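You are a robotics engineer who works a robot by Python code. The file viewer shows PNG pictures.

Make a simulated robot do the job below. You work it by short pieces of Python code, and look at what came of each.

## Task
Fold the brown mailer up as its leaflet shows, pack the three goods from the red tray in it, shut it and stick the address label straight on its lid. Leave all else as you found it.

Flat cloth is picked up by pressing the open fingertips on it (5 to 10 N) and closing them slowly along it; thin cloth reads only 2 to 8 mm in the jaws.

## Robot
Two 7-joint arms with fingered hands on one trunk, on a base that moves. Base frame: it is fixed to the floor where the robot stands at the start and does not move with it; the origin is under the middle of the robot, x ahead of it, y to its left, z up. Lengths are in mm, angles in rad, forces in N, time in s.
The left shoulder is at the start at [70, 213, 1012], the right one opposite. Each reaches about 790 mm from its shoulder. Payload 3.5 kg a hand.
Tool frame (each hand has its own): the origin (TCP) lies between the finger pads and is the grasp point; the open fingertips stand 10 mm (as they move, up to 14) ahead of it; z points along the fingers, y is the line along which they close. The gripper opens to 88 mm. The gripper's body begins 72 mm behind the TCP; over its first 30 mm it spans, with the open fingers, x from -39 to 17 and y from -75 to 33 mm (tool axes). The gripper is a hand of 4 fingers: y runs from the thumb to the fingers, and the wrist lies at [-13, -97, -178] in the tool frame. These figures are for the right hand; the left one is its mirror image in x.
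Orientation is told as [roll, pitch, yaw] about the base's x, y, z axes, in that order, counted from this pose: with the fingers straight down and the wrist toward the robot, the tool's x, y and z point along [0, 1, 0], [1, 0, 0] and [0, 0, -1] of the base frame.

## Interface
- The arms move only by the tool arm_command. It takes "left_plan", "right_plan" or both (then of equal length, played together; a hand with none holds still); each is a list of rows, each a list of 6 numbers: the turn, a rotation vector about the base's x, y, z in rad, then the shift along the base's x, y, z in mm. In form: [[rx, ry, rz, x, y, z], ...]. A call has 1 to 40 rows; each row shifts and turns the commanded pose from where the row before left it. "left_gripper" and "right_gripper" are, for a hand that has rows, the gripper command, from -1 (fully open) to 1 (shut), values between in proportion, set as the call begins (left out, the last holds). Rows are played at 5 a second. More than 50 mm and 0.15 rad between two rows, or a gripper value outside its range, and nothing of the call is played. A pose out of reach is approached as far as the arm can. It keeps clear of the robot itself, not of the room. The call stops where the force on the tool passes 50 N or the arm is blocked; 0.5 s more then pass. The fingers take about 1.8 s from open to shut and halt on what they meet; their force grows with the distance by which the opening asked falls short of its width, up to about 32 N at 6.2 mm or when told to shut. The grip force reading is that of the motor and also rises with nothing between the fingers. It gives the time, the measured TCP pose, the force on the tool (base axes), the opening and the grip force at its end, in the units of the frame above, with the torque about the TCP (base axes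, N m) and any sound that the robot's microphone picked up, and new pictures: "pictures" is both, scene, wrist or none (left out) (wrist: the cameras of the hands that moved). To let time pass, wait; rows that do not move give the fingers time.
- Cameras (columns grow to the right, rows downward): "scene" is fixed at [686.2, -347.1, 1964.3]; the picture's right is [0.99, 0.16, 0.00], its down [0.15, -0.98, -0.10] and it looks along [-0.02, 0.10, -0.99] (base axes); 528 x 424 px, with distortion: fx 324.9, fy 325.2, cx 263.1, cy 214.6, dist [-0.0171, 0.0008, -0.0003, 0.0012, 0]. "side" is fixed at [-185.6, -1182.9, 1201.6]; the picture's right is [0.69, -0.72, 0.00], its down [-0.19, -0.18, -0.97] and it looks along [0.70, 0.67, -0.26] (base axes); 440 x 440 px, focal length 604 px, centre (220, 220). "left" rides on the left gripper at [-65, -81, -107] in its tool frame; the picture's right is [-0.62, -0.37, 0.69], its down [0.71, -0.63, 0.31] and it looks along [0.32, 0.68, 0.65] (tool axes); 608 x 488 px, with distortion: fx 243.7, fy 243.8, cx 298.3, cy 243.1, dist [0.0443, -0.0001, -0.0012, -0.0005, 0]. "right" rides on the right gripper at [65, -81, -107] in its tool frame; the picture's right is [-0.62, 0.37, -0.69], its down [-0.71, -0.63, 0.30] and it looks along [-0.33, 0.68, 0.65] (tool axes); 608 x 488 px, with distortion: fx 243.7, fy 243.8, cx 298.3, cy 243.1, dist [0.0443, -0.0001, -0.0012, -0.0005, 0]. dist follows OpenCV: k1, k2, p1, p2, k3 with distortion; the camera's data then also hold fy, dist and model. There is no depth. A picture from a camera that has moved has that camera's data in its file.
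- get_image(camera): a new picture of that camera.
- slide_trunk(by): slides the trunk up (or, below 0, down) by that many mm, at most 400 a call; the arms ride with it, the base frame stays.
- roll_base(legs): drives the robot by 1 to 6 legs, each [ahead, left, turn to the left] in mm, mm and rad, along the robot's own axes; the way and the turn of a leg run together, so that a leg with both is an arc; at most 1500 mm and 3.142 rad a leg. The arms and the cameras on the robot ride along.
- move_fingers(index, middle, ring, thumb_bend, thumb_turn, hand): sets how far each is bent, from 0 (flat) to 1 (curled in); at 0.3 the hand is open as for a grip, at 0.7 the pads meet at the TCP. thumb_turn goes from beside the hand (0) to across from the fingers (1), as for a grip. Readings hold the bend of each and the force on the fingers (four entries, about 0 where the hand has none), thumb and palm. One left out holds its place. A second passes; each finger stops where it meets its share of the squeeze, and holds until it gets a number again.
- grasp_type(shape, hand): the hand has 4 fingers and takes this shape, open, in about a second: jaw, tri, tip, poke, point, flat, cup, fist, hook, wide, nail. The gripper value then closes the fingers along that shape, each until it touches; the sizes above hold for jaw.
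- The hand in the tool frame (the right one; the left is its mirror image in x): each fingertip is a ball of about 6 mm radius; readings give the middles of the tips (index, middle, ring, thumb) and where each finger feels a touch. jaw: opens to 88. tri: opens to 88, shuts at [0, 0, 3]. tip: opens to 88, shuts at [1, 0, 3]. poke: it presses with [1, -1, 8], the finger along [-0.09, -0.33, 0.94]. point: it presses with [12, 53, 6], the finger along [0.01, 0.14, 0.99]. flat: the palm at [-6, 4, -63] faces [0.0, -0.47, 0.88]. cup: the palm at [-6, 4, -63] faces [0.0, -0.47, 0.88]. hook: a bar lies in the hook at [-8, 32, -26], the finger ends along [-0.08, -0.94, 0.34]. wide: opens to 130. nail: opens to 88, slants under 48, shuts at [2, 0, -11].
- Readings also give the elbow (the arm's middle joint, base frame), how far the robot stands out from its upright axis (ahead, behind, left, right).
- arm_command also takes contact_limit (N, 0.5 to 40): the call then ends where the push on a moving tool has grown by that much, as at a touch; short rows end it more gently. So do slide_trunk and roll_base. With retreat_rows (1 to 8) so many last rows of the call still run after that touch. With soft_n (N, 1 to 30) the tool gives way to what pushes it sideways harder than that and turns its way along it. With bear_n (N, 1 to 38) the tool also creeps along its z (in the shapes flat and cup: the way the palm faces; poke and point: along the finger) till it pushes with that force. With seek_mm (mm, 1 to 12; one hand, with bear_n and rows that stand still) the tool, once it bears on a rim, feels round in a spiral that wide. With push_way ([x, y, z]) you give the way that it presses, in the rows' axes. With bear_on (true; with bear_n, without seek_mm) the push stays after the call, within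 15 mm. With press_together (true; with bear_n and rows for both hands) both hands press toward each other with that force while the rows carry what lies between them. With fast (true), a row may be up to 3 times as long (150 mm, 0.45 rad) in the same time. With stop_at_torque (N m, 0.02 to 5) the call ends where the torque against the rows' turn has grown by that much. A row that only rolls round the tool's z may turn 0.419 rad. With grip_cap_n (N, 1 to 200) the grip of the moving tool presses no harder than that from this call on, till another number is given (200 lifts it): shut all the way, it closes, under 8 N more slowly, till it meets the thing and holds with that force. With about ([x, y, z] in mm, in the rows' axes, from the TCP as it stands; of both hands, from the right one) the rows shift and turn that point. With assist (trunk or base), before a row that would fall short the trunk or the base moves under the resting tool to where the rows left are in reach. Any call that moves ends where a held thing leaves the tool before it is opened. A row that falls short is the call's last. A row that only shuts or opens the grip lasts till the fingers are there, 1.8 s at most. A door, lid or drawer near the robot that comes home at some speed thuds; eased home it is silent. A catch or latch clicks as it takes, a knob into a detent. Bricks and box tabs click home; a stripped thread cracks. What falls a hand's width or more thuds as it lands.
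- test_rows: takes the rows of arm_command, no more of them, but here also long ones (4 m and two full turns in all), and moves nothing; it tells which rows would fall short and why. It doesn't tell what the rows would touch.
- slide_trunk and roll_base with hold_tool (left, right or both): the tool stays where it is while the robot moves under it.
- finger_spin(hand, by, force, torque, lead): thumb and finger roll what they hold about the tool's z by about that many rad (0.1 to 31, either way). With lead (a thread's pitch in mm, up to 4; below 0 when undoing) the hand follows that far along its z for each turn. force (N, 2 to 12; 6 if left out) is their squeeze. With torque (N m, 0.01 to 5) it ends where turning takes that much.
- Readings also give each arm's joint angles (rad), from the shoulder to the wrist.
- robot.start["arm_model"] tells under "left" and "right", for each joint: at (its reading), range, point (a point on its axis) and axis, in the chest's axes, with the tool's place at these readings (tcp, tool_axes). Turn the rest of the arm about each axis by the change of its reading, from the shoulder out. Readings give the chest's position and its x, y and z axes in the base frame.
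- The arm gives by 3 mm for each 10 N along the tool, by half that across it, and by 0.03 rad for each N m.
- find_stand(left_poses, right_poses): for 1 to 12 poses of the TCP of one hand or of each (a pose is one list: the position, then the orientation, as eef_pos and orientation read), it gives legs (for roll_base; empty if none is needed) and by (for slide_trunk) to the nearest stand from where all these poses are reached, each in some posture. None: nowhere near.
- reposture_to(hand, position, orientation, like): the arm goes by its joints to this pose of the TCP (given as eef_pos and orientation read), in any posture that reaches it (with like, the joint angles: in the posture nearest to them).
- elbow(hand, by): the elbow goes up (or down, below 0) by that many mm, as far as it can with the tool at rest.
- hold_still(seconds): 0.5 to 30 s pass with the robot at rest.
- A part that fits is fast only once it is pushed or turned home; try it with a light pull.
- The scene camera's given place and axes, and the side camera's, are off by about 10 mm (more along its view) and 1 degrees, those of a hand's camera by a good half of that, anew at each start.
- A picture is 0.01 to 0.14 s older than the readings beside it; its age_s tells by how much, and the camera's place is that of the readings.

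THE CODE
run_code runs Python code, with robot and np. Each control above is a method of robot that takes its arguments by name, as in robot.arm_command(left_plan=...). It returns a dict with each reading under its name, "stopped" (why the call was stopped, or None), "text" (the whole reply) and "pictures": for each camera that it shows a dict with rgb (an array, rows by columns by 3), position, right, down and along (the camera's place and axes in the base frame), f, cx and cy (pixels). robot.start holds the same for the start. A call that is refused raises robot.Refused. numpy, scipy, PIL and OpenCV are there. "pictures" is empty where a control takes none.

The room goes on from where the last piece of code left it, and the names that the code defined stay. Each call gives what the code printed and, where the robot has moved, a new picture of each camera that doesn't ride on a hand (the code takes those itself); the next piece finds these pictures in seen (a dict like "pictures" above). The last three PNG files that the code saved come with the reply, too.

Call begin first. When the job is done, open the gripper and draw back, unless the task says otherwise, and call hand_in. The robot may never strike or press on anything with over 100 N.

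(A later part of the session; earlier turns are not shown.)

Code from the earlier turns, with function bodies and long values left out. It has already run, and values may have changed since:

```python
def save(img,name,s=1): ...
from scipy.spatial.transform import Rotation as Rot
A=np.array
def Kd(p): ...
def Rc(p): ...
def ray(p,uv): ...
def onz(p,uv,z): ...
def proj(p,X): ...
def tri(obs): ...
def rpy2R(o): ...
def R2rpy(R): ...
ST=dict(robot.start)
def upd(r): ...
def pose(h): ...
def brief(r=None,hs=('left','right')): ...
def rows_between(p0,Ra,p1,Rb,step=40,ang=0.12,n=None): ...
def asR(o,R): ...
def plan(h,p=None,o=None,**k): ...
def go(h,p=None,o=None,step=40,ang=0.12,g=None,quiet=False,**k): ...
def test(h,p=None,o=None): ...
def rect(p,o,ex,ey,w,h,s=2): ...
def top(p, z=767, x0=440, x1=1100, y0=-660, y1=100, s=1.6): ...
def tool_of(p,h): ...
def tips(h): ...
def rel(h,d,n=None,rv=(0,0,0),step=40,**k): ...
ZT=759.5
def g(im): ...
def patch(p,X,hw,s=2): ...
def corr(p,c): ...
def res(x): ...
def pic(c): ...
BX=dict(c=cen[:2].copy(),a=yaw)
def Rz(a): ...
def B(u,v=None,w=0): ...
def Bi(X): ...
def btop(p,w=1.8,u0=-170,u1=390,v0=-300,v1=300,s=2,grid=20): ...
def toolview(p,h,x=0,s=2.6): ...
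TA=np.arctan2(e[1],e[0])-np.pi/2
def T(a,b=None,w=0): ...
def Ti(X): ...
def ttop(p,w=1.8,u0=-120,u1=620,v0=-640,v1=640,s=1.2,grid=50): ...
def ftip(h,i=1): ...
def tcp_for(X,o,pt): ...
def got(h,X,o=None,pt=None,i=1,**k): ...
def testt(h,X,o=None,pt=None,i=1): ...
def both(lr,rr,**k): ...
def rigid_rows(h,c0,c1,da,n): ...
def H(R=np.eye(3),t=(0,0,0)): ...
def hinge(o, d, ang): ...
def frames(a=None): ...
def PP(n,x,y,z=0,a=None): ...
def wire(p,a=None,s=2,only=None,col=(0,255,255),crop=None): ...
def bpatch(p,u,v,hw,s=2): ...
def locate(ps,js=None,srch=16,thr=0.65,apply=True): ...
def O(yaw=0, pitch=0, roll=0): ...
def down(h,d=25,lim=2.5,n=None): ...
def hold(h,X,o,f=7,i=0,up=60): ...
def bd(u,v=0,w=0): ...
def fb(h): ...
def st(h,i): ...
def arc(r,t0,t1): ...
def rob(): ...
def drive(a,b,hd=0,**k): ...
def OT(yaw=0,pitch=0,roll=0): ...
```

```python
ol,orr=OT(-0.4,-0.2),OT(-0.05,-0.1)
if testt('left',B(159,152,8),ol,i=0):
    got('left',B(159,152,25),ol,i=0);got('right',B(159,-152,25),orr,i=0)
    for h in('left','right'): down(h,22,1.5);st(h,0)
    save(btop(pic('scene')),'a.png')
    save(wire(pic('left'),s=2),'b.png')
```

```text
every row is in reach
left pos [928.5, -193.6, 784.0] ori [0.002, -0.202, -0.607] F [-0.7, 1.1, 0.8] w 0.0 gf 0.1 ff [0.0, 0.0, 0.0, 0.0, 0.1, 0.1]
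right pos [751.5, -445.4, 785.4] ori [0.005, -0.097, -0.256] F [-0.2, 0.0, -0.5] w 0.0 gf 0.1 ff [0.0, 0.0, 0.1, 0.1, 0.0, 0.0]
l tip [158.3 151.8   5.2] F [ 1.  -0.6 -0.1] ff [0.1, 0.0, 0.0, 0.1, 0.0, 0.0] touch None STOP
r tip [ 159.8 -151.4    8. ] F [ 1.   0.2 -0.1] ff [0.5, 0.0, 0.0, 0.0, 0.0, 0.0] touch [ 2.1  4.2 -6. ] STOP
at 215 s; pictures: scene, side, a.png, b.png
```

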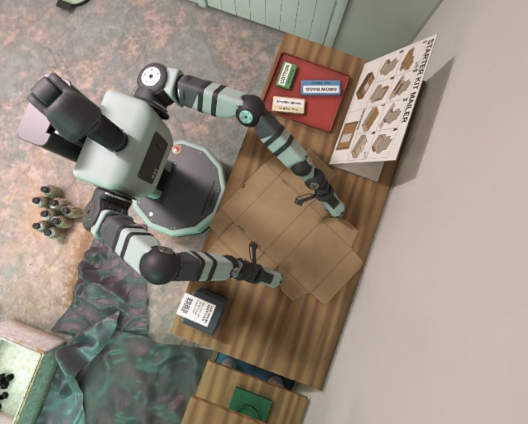

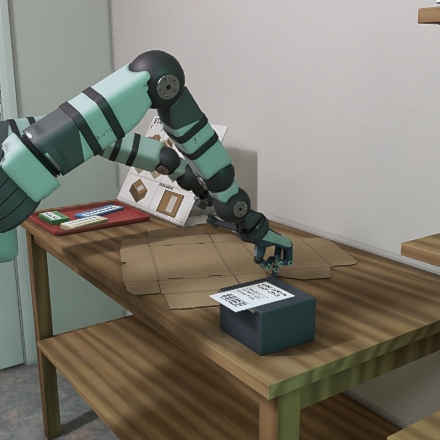

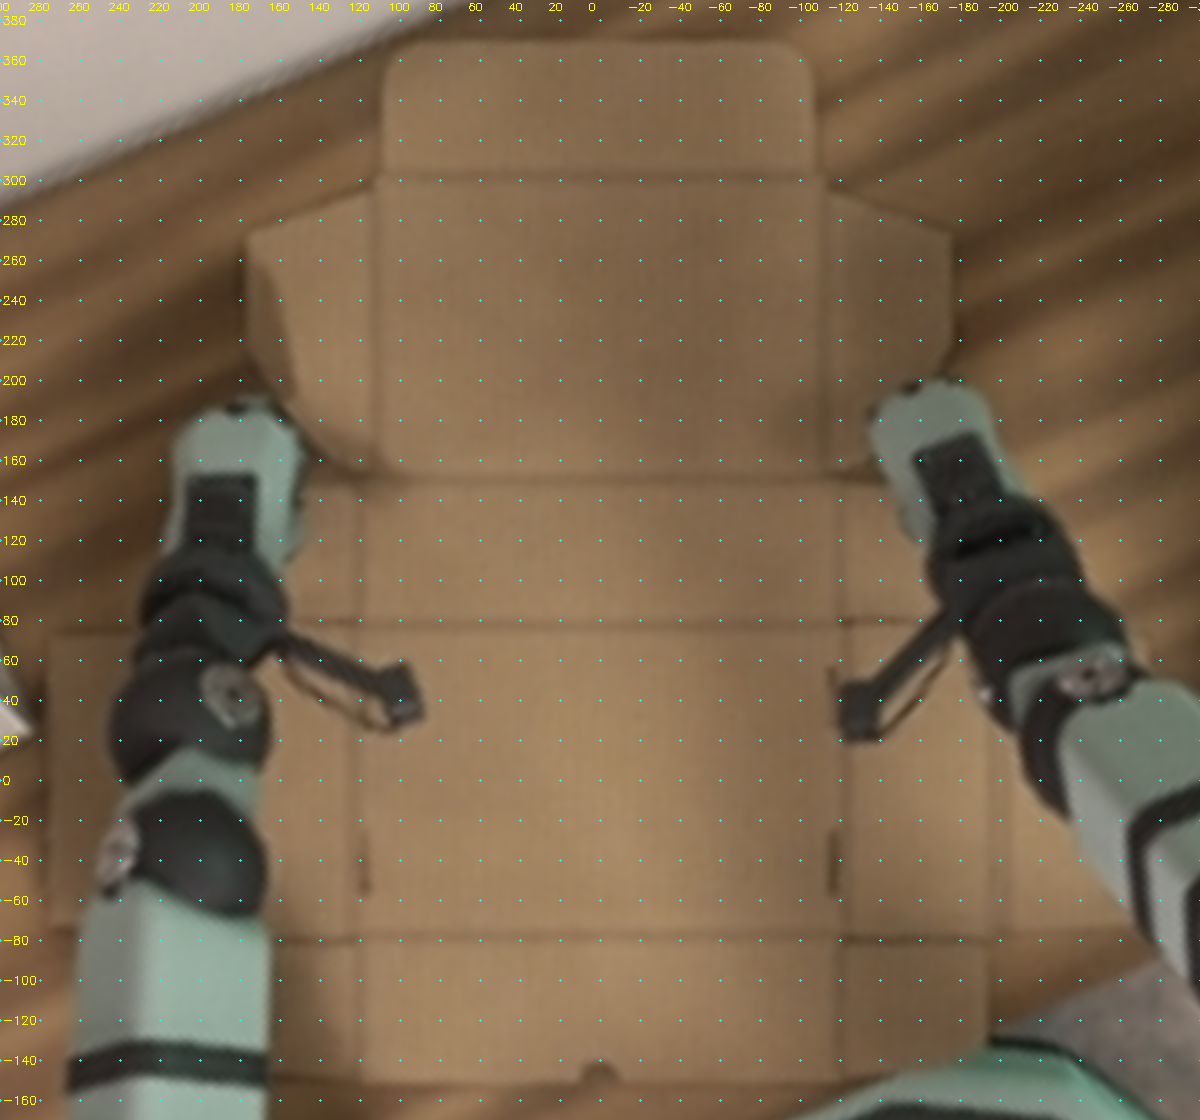

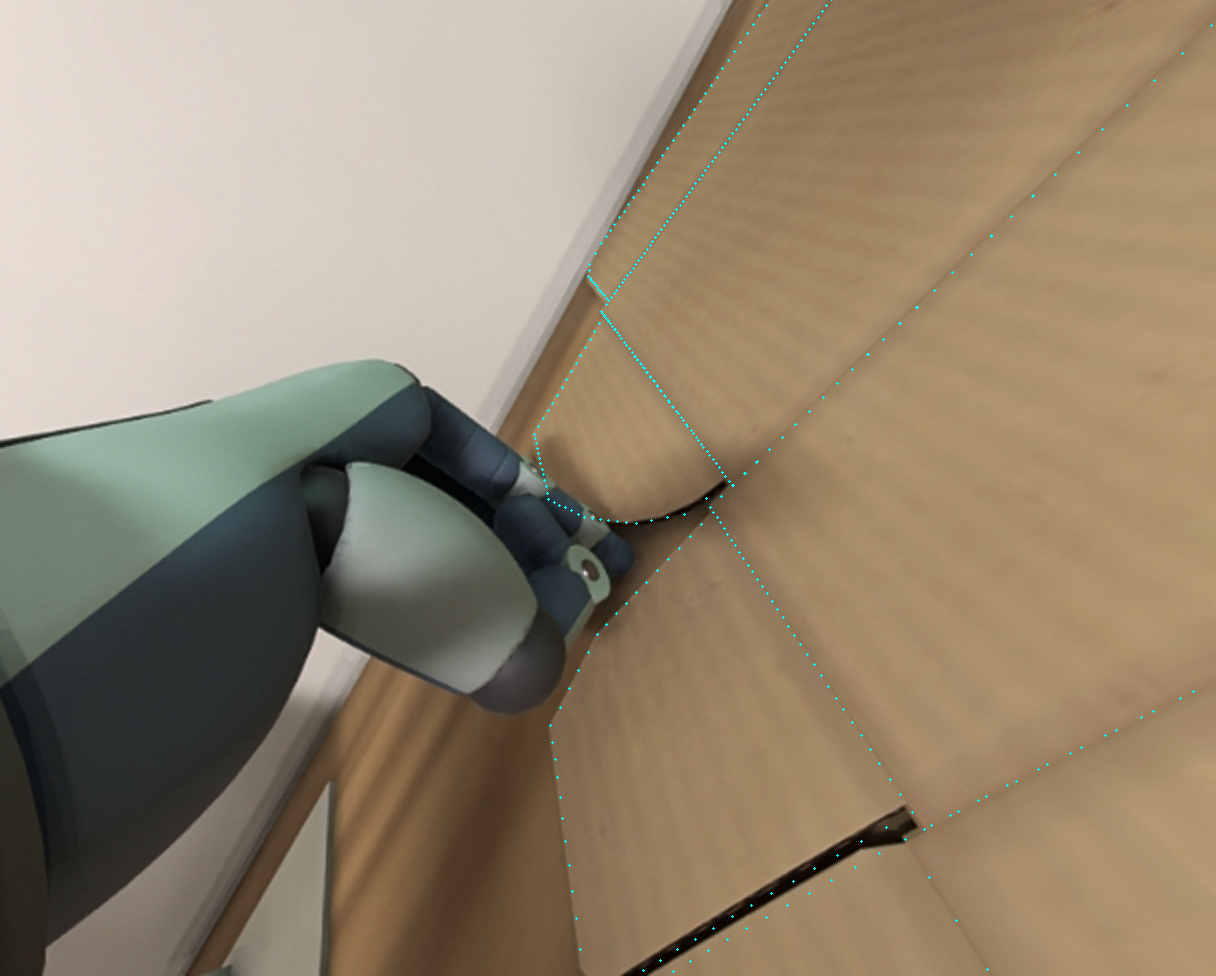

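```python
def pull(c1,a1,n=14,extra=0):
    c0=B(0,0);da=a1-BX['a']
    Lr=rigid_rows('left',c0,c1,da,n);Rr=rigid_rows('right',c0,c1,da,n)
    r=both(Lr,Rr,bear_n=2,push_way=[0,0,-1]);BX['c']=c1[:2];BX['a']=a1
    st('left',0);st('right',0);return r
r=both([np.r_[0,0,0,bd(-2)]]*4,[np.r_[0,0,0,bd(-2)]]*4,bear_n=2,push_way=[0,0,-1]);st('left',0);st('right',0)
pull(T(150,-76),TA-0.27)
ps=[pic('scene'),pic('left'),pic('right')];locate(ps)
save(btop(ps[0]),'a.png')
```

```text
l tip [149.5 151.2   5. ] F [ 1.6 -0.6  1.1] ff [1.9, 0.0, 0.0, 0.0, 0.1, 0.0] touch [ 2.7 -2.6 -4.6] 
r tip [ 150.2 -152.1    7.1] F [0.6 0.2 2.3] ff [1.9, 0.1, 0.0, 0.1, 0.1, 0.0] touch [ 2.   3.8 -5.7] 
l tip [154.9 155.6   6.3] F [1.8 0.2 2.6] ff [2.4, 0.0, 0.0, 0.1, 0.0, 0.0] touch [ 3.3 -3.  -4. ] 
r tip [ 152.5 -149.4    7.4] F [0.9 0.4 2.4] ff [2.3, 0.0, 0.1, 0.0, 0.0, 0.0] touch [ 4.3  3.4 -5.6] 
n 16 shift [ 2.996  1.054 -0.005] med res 0.4295525023640252
table frame [153.169 -75.783] -0.2754239838212994
at 219 s; pictures: scene, side, a.png
```

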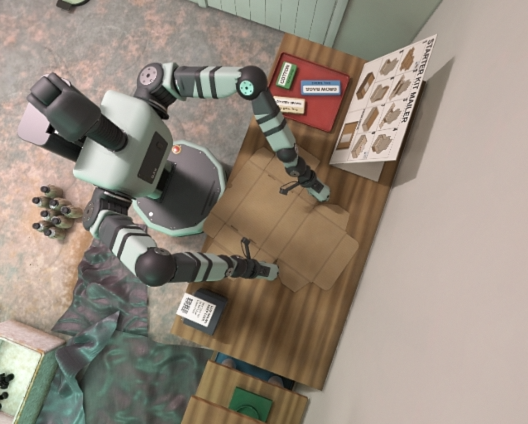

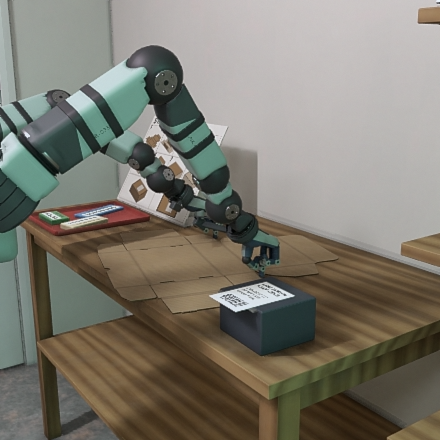

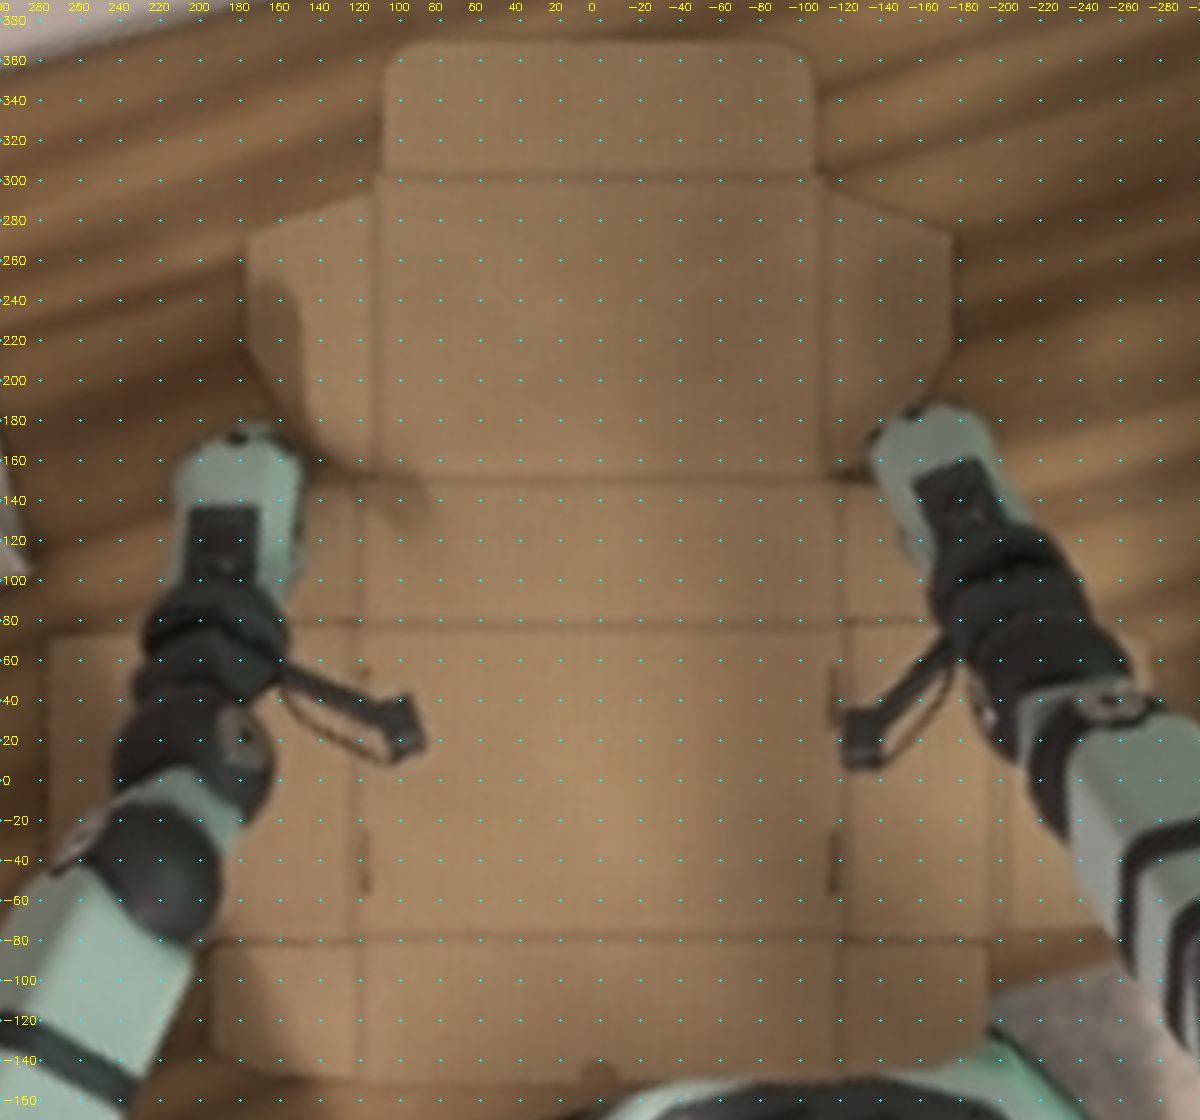

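```python
pull(T(95,-70),TA+0.005,n=20)
both([np.r_[0,0,0,bd(3,0,1)]]+[[0,0,0,0,0,30]]*4,[np.r_[0,0,0,bd(3,0,1)]]+[[0,0,0,0,0,30]]*4)
ps=[pic('scene'),pic('left'),pic('right')];locate(ps)
save(ttop(ps[0]),'a.png')
```

```text
l tip [150.9 153.6   6.5] F [ 1.3 -0.8  1.6] ff [2.1, 0.0, 0.0, 0.0, 0.0, 0.0] touch [ 2.6 -2.5 -5. ] 
r tip [ 152.9 -150.5    5.7] F [0.1 0.3 2.2] ff [2.5, 0.1, 0.0, 0.0, 0.0, 0.0] touch [ 1.6  4.4 -5.9] 
n 19 shift [-0.832 -7.002 -0.001] med res 0.5794193959323835
table frame [ 94.203 -77.006] 0.003613217025419696
at 226 s; pictures: scene, side, a.png
```

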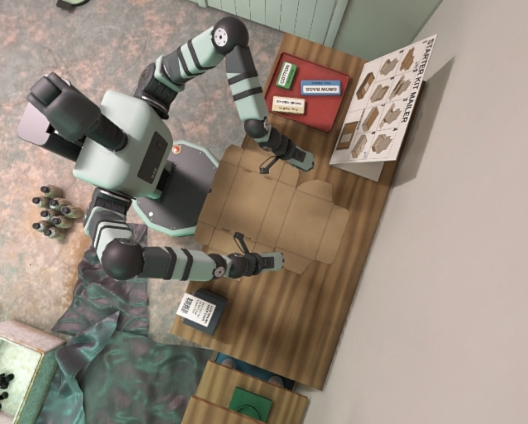

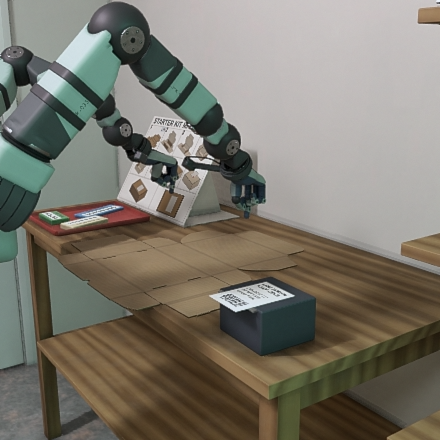

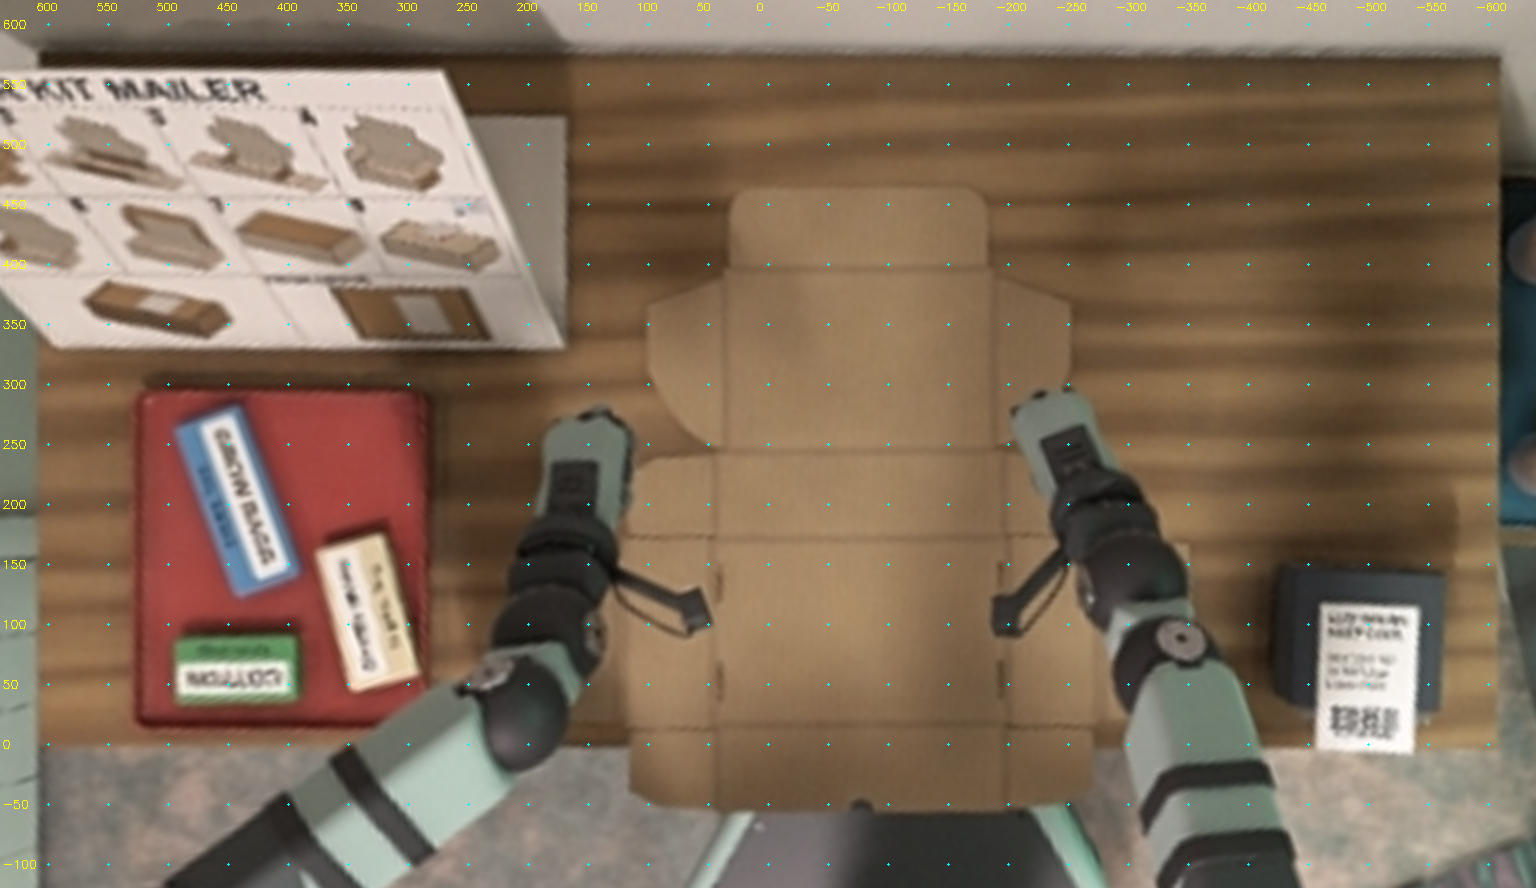

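```python
drive(-440,-75)
upd(robot.grasp_type(shape='flat',hand='left'))
locate([pic('scene'),pic('right')])
testt('right',B(-15,-55,10),O(1.1),i=0)
testt('left',B(-170,35,60),O(-0.25,-0.45),i=1)
```

```text
robot (array([-434.8,  -72.3]), np.float64(-0.001)) None
n 24 shift [-0.755 -0.342  0.001] med res 0.5
table frame [ 93.449 -77.35 ] 0.004495587324697403
every row is in reach
left hand would fall short: row 5, 6, 7, 8, 9 (row 5: joint 4 at its end (1 is at the shoulder); short by 17.0 mm and 0.017 rad; the last pose is in reach with the trunk moved by 150.0 mm; with assist the robot looks for a place from which the rows are in reach)
at 228 s; pictures: scene, side
```

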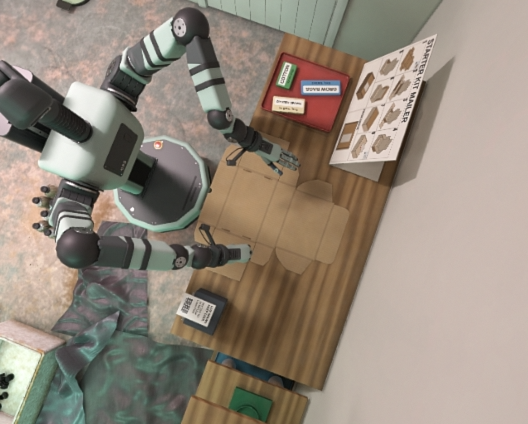

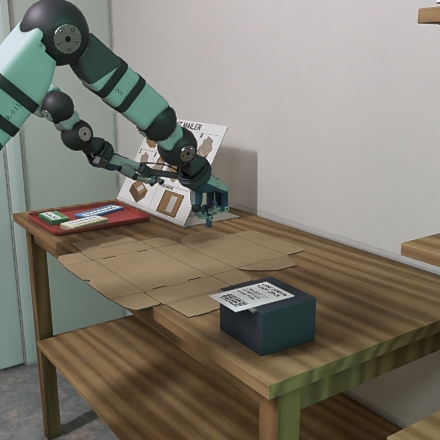

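```python
go('left',pose('left')[0]+A([0,0,40]),quiet=True)
drive(-545,-75)
r=upd(robot.slide_trunk(by=40))
testt('right',B(-15,-55,10),O(1.1),i=0)
testt('left',B(-170,35,60),O(-0.25,-0.4),i=1)
AM=robot.start['arm_model']
def fk(h,q,chest=None):
    m=AM[h];M=np.eye(4);pts=[];axs=[]
    for j in range(7):
        a=A(m['axis'][j],float);a/=np.linalg.norm(a);p=A(m['point'][j],float)
        pts.append((M@np.r_[p,1])[:3]);axs.append(M[:3,:3]@a)
        Rj=Rot.from_rotvec(a*(q[j]-m['at'][j])).as_matrix();M=M@H(Rj,p-Rj@p)
    Tt=M@H(A(m['tool_axes']).T,m['tcp'])
    C=chest if chest is not None else H(A(ST['chest axes']).T,ST['chest position'])
    return C@Tt,(C[:3,:3]@A(pts).T).T+C[:3,3],(C[:3,:3]@A(axs).T).T
for h in('left','right'):
    Tt,pts,_=fk(h,ST[h+'_joint angles']);print(Tt[:3,3]-pose(h)[0],Rot.from_matrix(Tt[:3,:3]@pose(h)[1].T).as_rotvec());print(Bi(pts).round(0))
```

```text
robot (array([-542.1,  -78.7]), np.float64(-0.002)) None
every row is in reach
left hand would fall short: row 8 (row 8: the arm would meet the robot's body; short by 34.0 mm and 0.035 rad; another posture of the arm reaches the last pose; with assist the robot looks for a place from which the rows are in reach)
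[-0.557  2.049  0.725] [-0.004 -0.001  0.001]
[[-567.  148.  293.]
 [-567.  215.  293.]
 [-515.  255.  352.]
 [-373.  328.  487.]
 [-237.  163.  422.]
 [-192.  161.  365.]
 [-151.  162.  329.]]
[-0.943  0.47   2.509] [-0.001 -0.002 -0.   ]
[[-568. -143.  293.]
 [-568. -210.  293.]
 [-520. -227.  366.]
 [-384. -262.  520.]
 [-208. -227.  386.]
 [-158. -210.  337.]
 [-124. -196.  297.]]
at 232 s; pictures: scene, side
```

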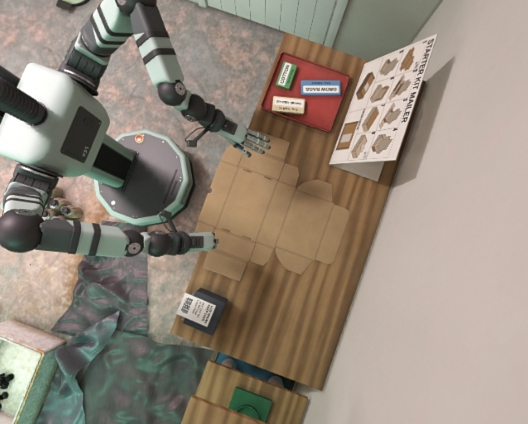

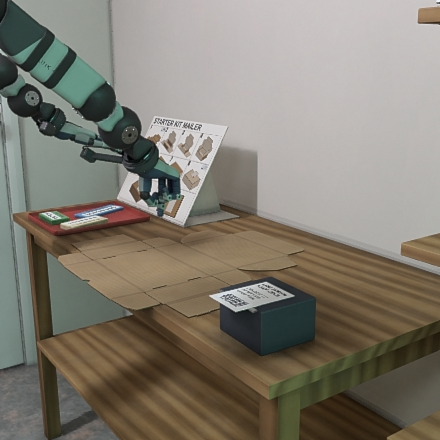

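```python
def testpath(h,wps,pt=None,i=1):
    pt=ftip(h,i) if pt is None else A(pt);p0,Ra=pose(h);rows=[];idx=[]
    for X,R in wps:
        p1=A(X)-R@pt;rows+=rows_between(p0,Ra,p1,R,step=300,ang=1.0);p0,Ra=p1,R;idx.append(len(rows))
    r=robot.test_rows(**{h+'_plan':rows});t=r['text'].split('\n')[0];print(h,t if 'every' in t else (idx,t[:330]));return 'every' in t
for pt_,yw in[(-0.25,-0.25),(-0.3,-0.5),(-0.4,-0.6)]:
    testpath('left',[(B(-170,45,80),O(yw,pt_)),(B(-170,45,-15),O(yw,pt_)),(B(-130,45,-12),O(yw,pt_)),(B(-55,45,52),O(yw,pt_))])
print(ST['left_joint angles'],ST['right_joint angles'])
```

```text
left every row is in reach
left every row is in reach
left every row is in reach
[2.431, 0.463, 0.845, 1.869, 0.887, 0.19, -0.218] [2.559, 0.192, 0.15, 1.796, -0.054, -0.091, -0.417]
at 232 s; pictures: scene, side
```

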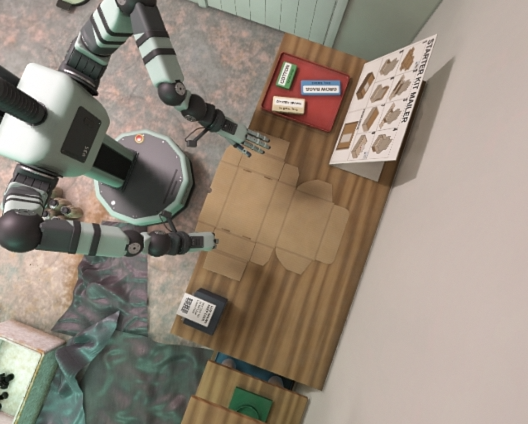

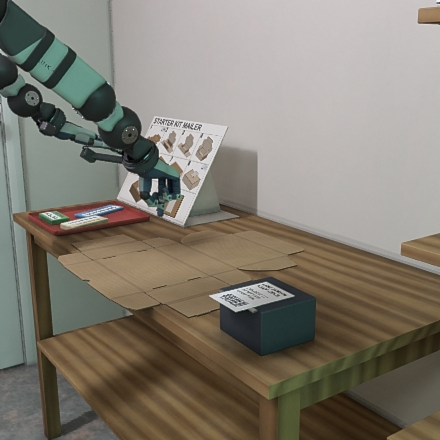

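```python
oL=O(-0.25,-0.28)
got('left',B(-175,45,120),oL,quiet=True)
hold('right',B(-15,-55,2),O(1.1),f=8,up=120)
got('left',B(-175,45,-18),oL,quiet=True)
got('left',B(-137,45,-18),oL,quiet=True);st('left',1)
def onpanel(n,x,y,off,a): return PP(n,x,y,-off,a)
def fmean(h,t=0.8):
    r=upd(robot.hold_still(seconds=t));return r
for th in (-2,5,10,20,30,45):
    got('left',onpanel('F',58,-45,7.5,dict(F=th)),oL,step=5,quiet=True);fmean('left');print(th,end=' ');st('left',1)
save(wire(pic('left'),dict(F=45),s=2),'a.png')
```

```text
right holds [-14.104 -53.127   9.388] [-1.4, -0.8, 8.6] None
l tip [-140.3   44.6  -18.1] F [0.4 0.5 0.6] ff [0.0, 0.0, 0.0, 0.0, 0.1, 0.1] touch None 
-2 l tip [-133.3   46.6  -10.7] F [-0.8  1.  -1.2] ff [0.1, 0.0, 2.3, 0.0, 0.0, 0.0] touch None 
5 l tip [-139.1   46.2   -1.4] F [-2.1  1.1 -3.6] ff [0.1, 0.0, 3.4, 0.1, 0.0, 0.0] touch None 
10 l tip [-135.7   42.3    4.2] F [-3.7  1.8 -2.6] ff [0.0, 0.0, 4.0, 0.0, 0.1, 0.0] touch None 
20 l tip [-136.9   43.5   10.2] F [-1.4 -0.3 -2.5] ff [0.1, 0.0, 3.1, 0.0, 0.0, 0.1] touch None 
30 l tip [-132.4   46.1   23.6] F [-0.1 -0.4 -5.2] ff [0.1, 0.1, 4.1, 0.0, 0.1, 0.0] touch None 
45 l tip [-125.7   46.9   40.3] F [-1.4  1.3 -3.1] ff [0.0, 0.0, 4.2, 0.0, 0.0, 0.0] touch None
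at 253 s; pictures: scene, side, a.png
```

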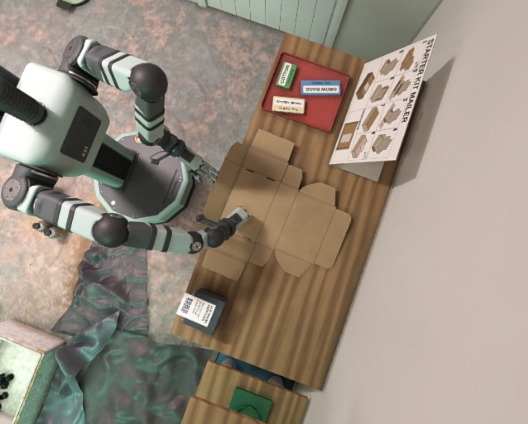

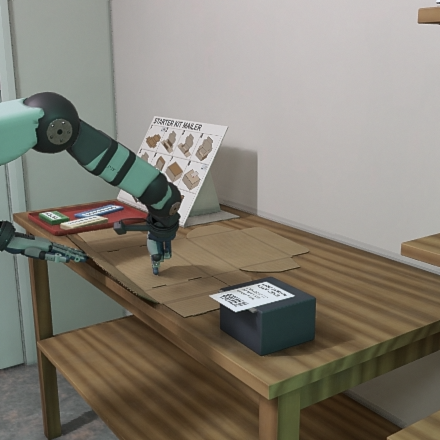

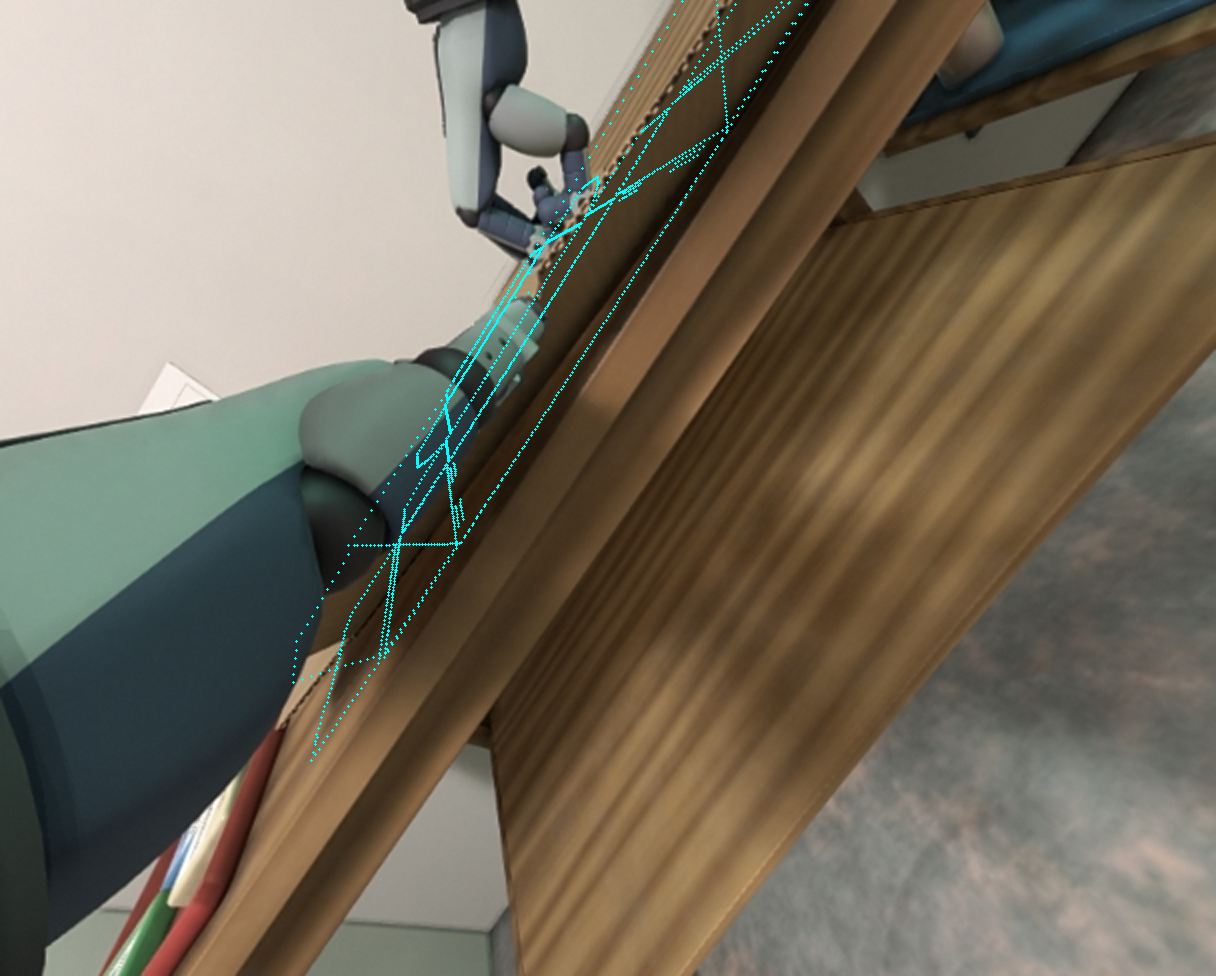

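```python
for th in (30,15,0):
    got('left',onpanel('F',58,-45,7.5,dict(F=th)),oL,step=5,quiet=True);fmean('left');print(th,end=' ');st('left',1)
got('left',B(-185,45,0),oL,quiet=True);got('left',B(-185,45,130),O(-0.25,0),quiet=True)
ps=[pic('scene'),pic('left'),pic('right')];locate(ps)
save(wire(ps[1],s=2),'a.png');save(wire(ps[2],s=2),'b.png')
```

```text
30 l tip [-131.    43.7   21.9] F [-0.7  1.  -3. ] ff [0.0, 0.0, 2.0, 0.0, 0.0, 0.0] touch None 
15 l tip [-135.9   44.8   11.6] F [-1.4 -0.4 -1.2] ff [0.0, 0.0, 0.5, 0.1, 0.1, 0.0] touch None 
0 l tip [-136.2   46.1   -6. ] F [ 0.2  0.  -0.4] ff [0.0, 0.0, 0.0, 0.0, 0.1, 0.1] touch None 
n 26 shift [ 7.132 -0.967 -0.044] med res 0.7756660491904483
table frame [100.586 -78.285] -0.03911184366209902
at 264 s; pictures: scene, side, a.png, b.png
```

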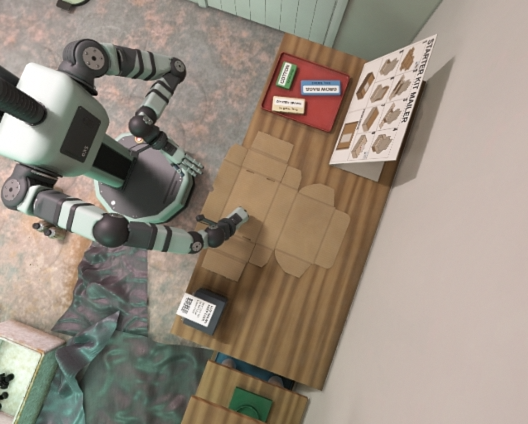

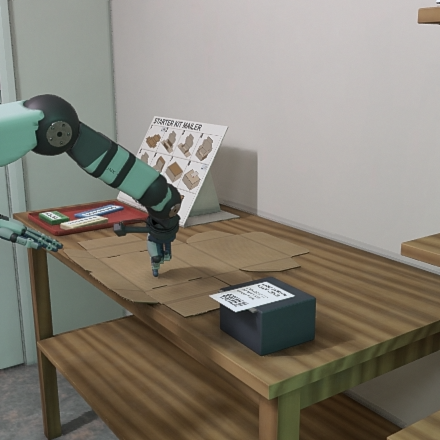

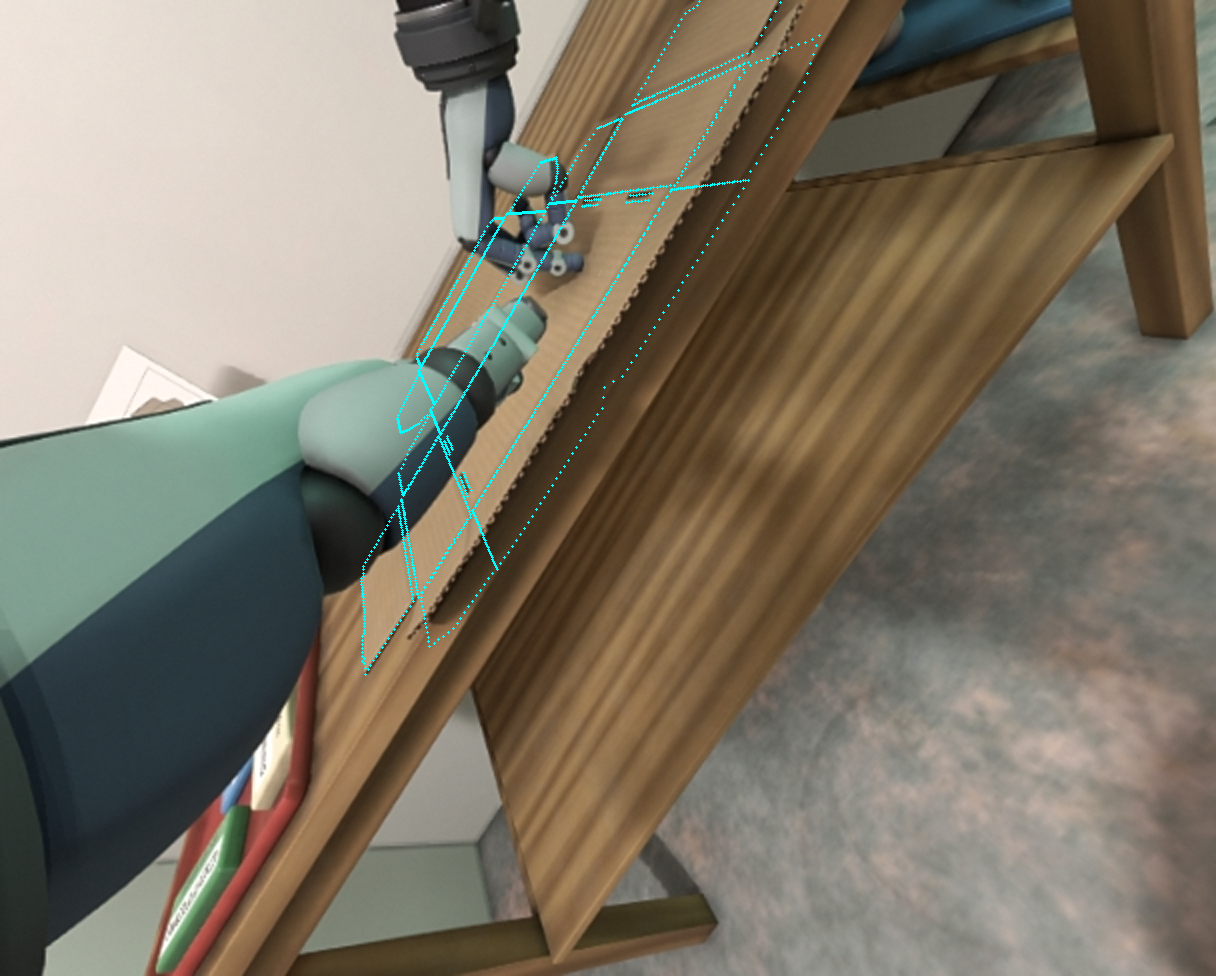

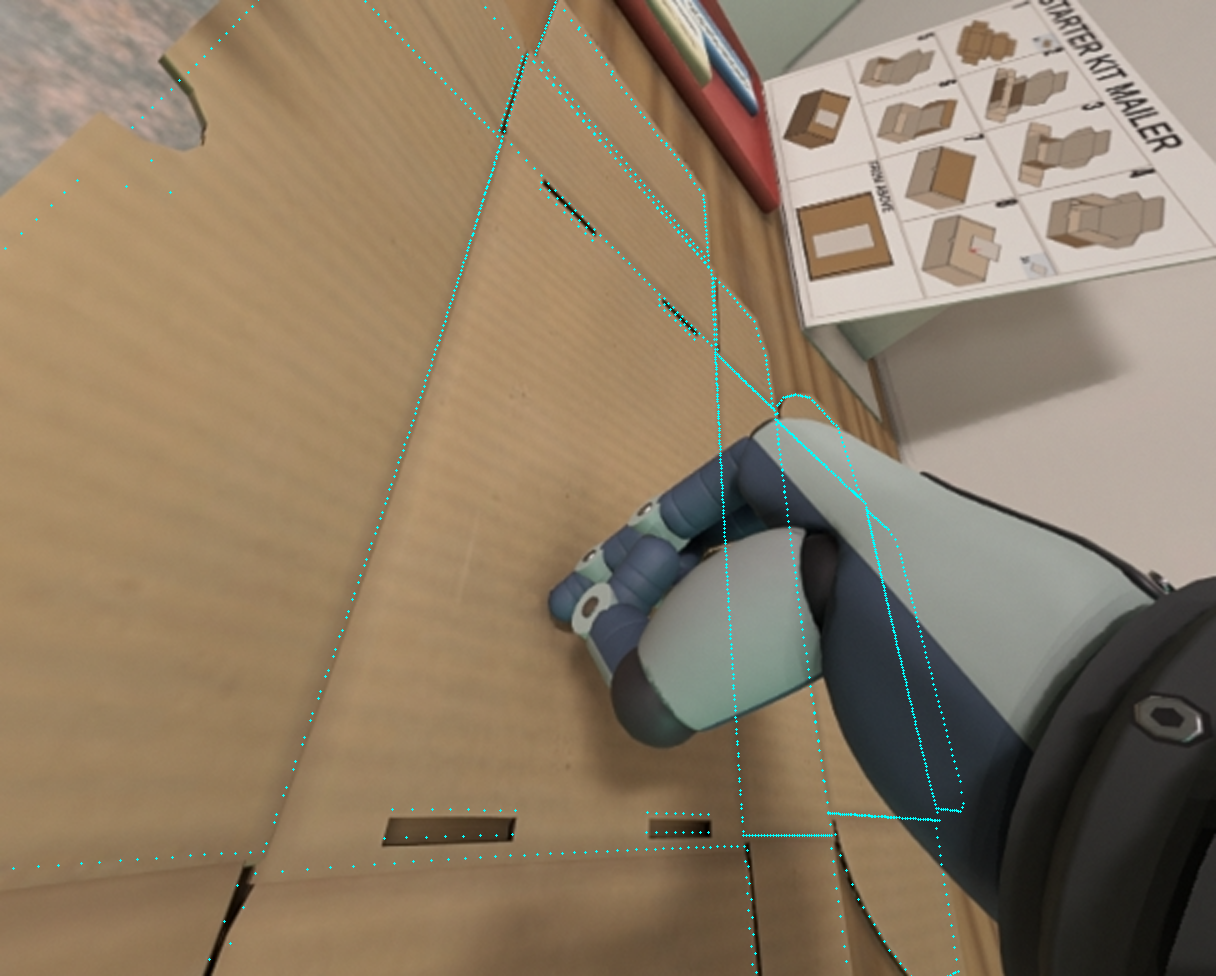

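```python
rel('right',[0,0,15])
hold('right',B(5,-5,2),O(1.15),f=18,up=25)
oL=O(-0.2,-0.22)
got('left',B(-175,25,60),oL,quiet=True)
got('left',B(-175,25,0),oL,quiet=True)
def sweep(h,wps,i=1,pt=None,step=6,**k):
    pt=ftip(h,i) if pt is None else A(pt);p0,Ra=pose(h);rows=[]
    for X,R in wps:
        p1=A(X)-R@pt;rows+=rows_between(p0,Ra,p1,R,step=step,ang=0.06);p0,Ra=p1,R
    for j in range(0,len(rows),40):
        r=upd(robot.arm_command(**{h+'_plan':rows[j:j+40]},**k))
        if r['stopped']: print('STOP',r['stopped']);break
    return r
def Fw(th,r=55): return (onpanel('F',r,-25,7.5,dict(F=th)),oL)
sweep('left',[Fw(t) for t in (10,20,30,40,50)]);fmean('left');st('left',1);st('right',0)
sweep('left',[Fw(t) for t in (60,70,80)]);fmean('left');st('left',1);st('right',0)
save(wire(pic('right'),dict(F=80),s=2),'b.png')
```

```text
right holds [ 7.983 -4.78   8.539] [0.6, 1.4, 17.0] None
l tip [-122.1   26.5   32.2] F [-3.2 -0.1 -4.7] ff [0.0, 4.0, 1.5, 0.0, 0.0, 0.0] touch [7.4 2.4 1.8] 
r tip [ 8.3 -5.7 10.3] F [-0.6  0.4 19.6] ff [20.3, 0.0, 0.0, 0.1, 0.1, 0.1] touch [-1.   4.7 -6.8] 
l tip [-92.5  24.   60.9] F [-4.1 -0.4 -2.4] ff [0.1, 4.6, 0.0, 0.1, 0.0, 0.0] touch [5.8 2.6 1.3] 
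r tip [ 8.5 -4.2 10.9] F [-0.3  1.1 18.2] ff [18.3, 0.1, 0.1, 0.0, 0.0, 0.0] touch [-1.6  2.1 -6.3]
at 278 s; pictures: scene, side, b.png
```

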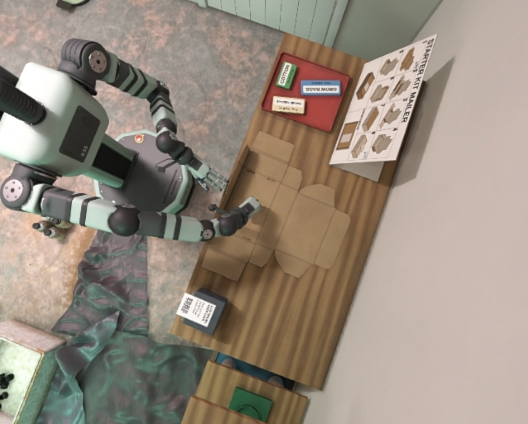

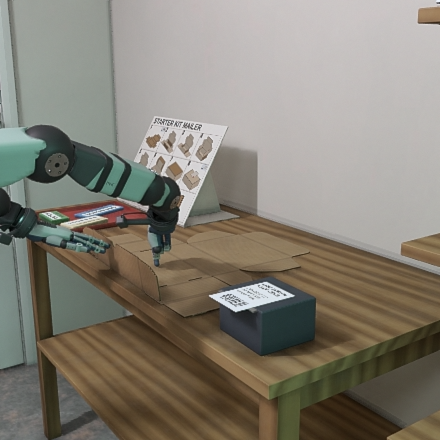

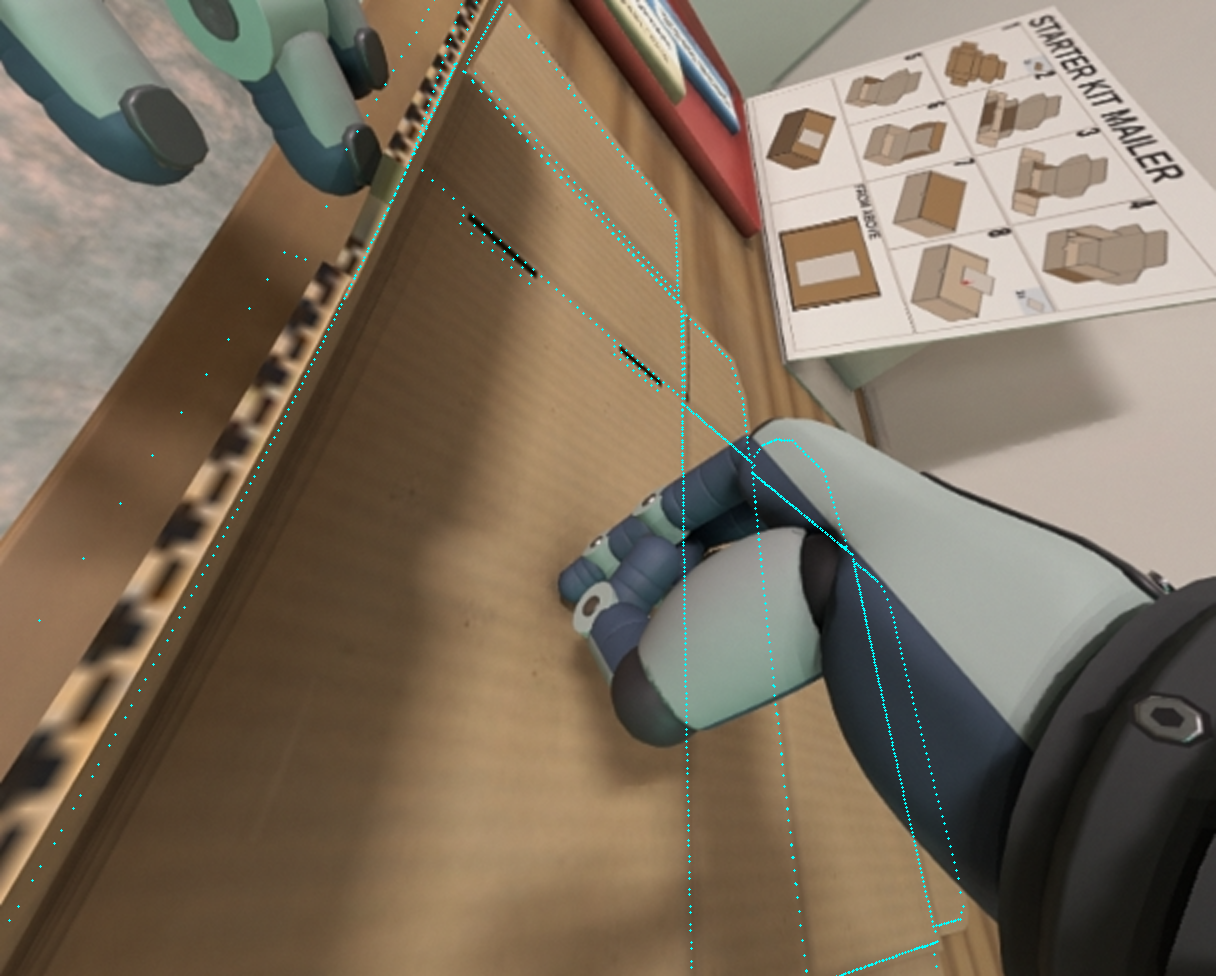

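```python
def fitang(key,obs,lo=-20,hi=200,a=None):
    # obs: (picture, pixel, panel, (x,y)) ; or pixel on an edge: (picture,pixel,panel,((x0,y0),(x1,y1)))
    best=[]
    for t in np.arange(lo,hi,0.5):
        aa={**(a or {}),key:t};e=0;f=frames(aa)
        for p,uv,n,xy in obs:
            xy=A(xy,float)
            Q=xy[None] if xy.ndim==1 else np.linspace(xy[0],xy[1],200)
            X=(f[n]@np.c_[Q,np.zeros(len(Q)),np.ones(len(Q))].T).T[:,:3]-p['position'];v=ray(p,uv)[0]
            e+=np.min(np.linalg.norm(X-np.outer(X@v,v),axis=1))**2
        best.append((e,t))
    e,t=min(best);print(key,t,'res mm',round(np.sqrt(e/len(obs)),1));return t
sweep('left',[Fw(t,48) for t in (88,96,104,110)]);fmean('left');st('left',1);st('right',0)
p1=pic('right');s1=pic('side')
sweep('left',[Fw(t,48) for t in (95,80,65)]);fmean('left',1.5);st('left',1)
p2=pic('right')
save(np.concatenate([wire(p1,dict(F=115),s=1.3),wire(p2,dict(F=90),s=1.3)],1),'b.png')
```

```text
l tip [-68.3  26.1  51. ] F [-2.5  0.4 -0.3] ff [0.1, 3.3, 0.0, 0.1, 0.0, 0.0] touch [5.6 1.4 2. ] 
r tip [ 4.6 -6.6  9.8] F [ 3.3  6.6 17.5] ff [17.3, 0.0, 0.0, 0.1, 0.1, 0.0] touch [-2.9  2.2 -6.5] 
l tip [-106.4   25.5   39.4] F [-0.2 -0.   0.1] ff [0.0, 0.0, 0.0, 0.1, 0.0, 0.0] touch [7.1 1.1 3.5]
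at 286 s; pictures: scene, side, b.png
```

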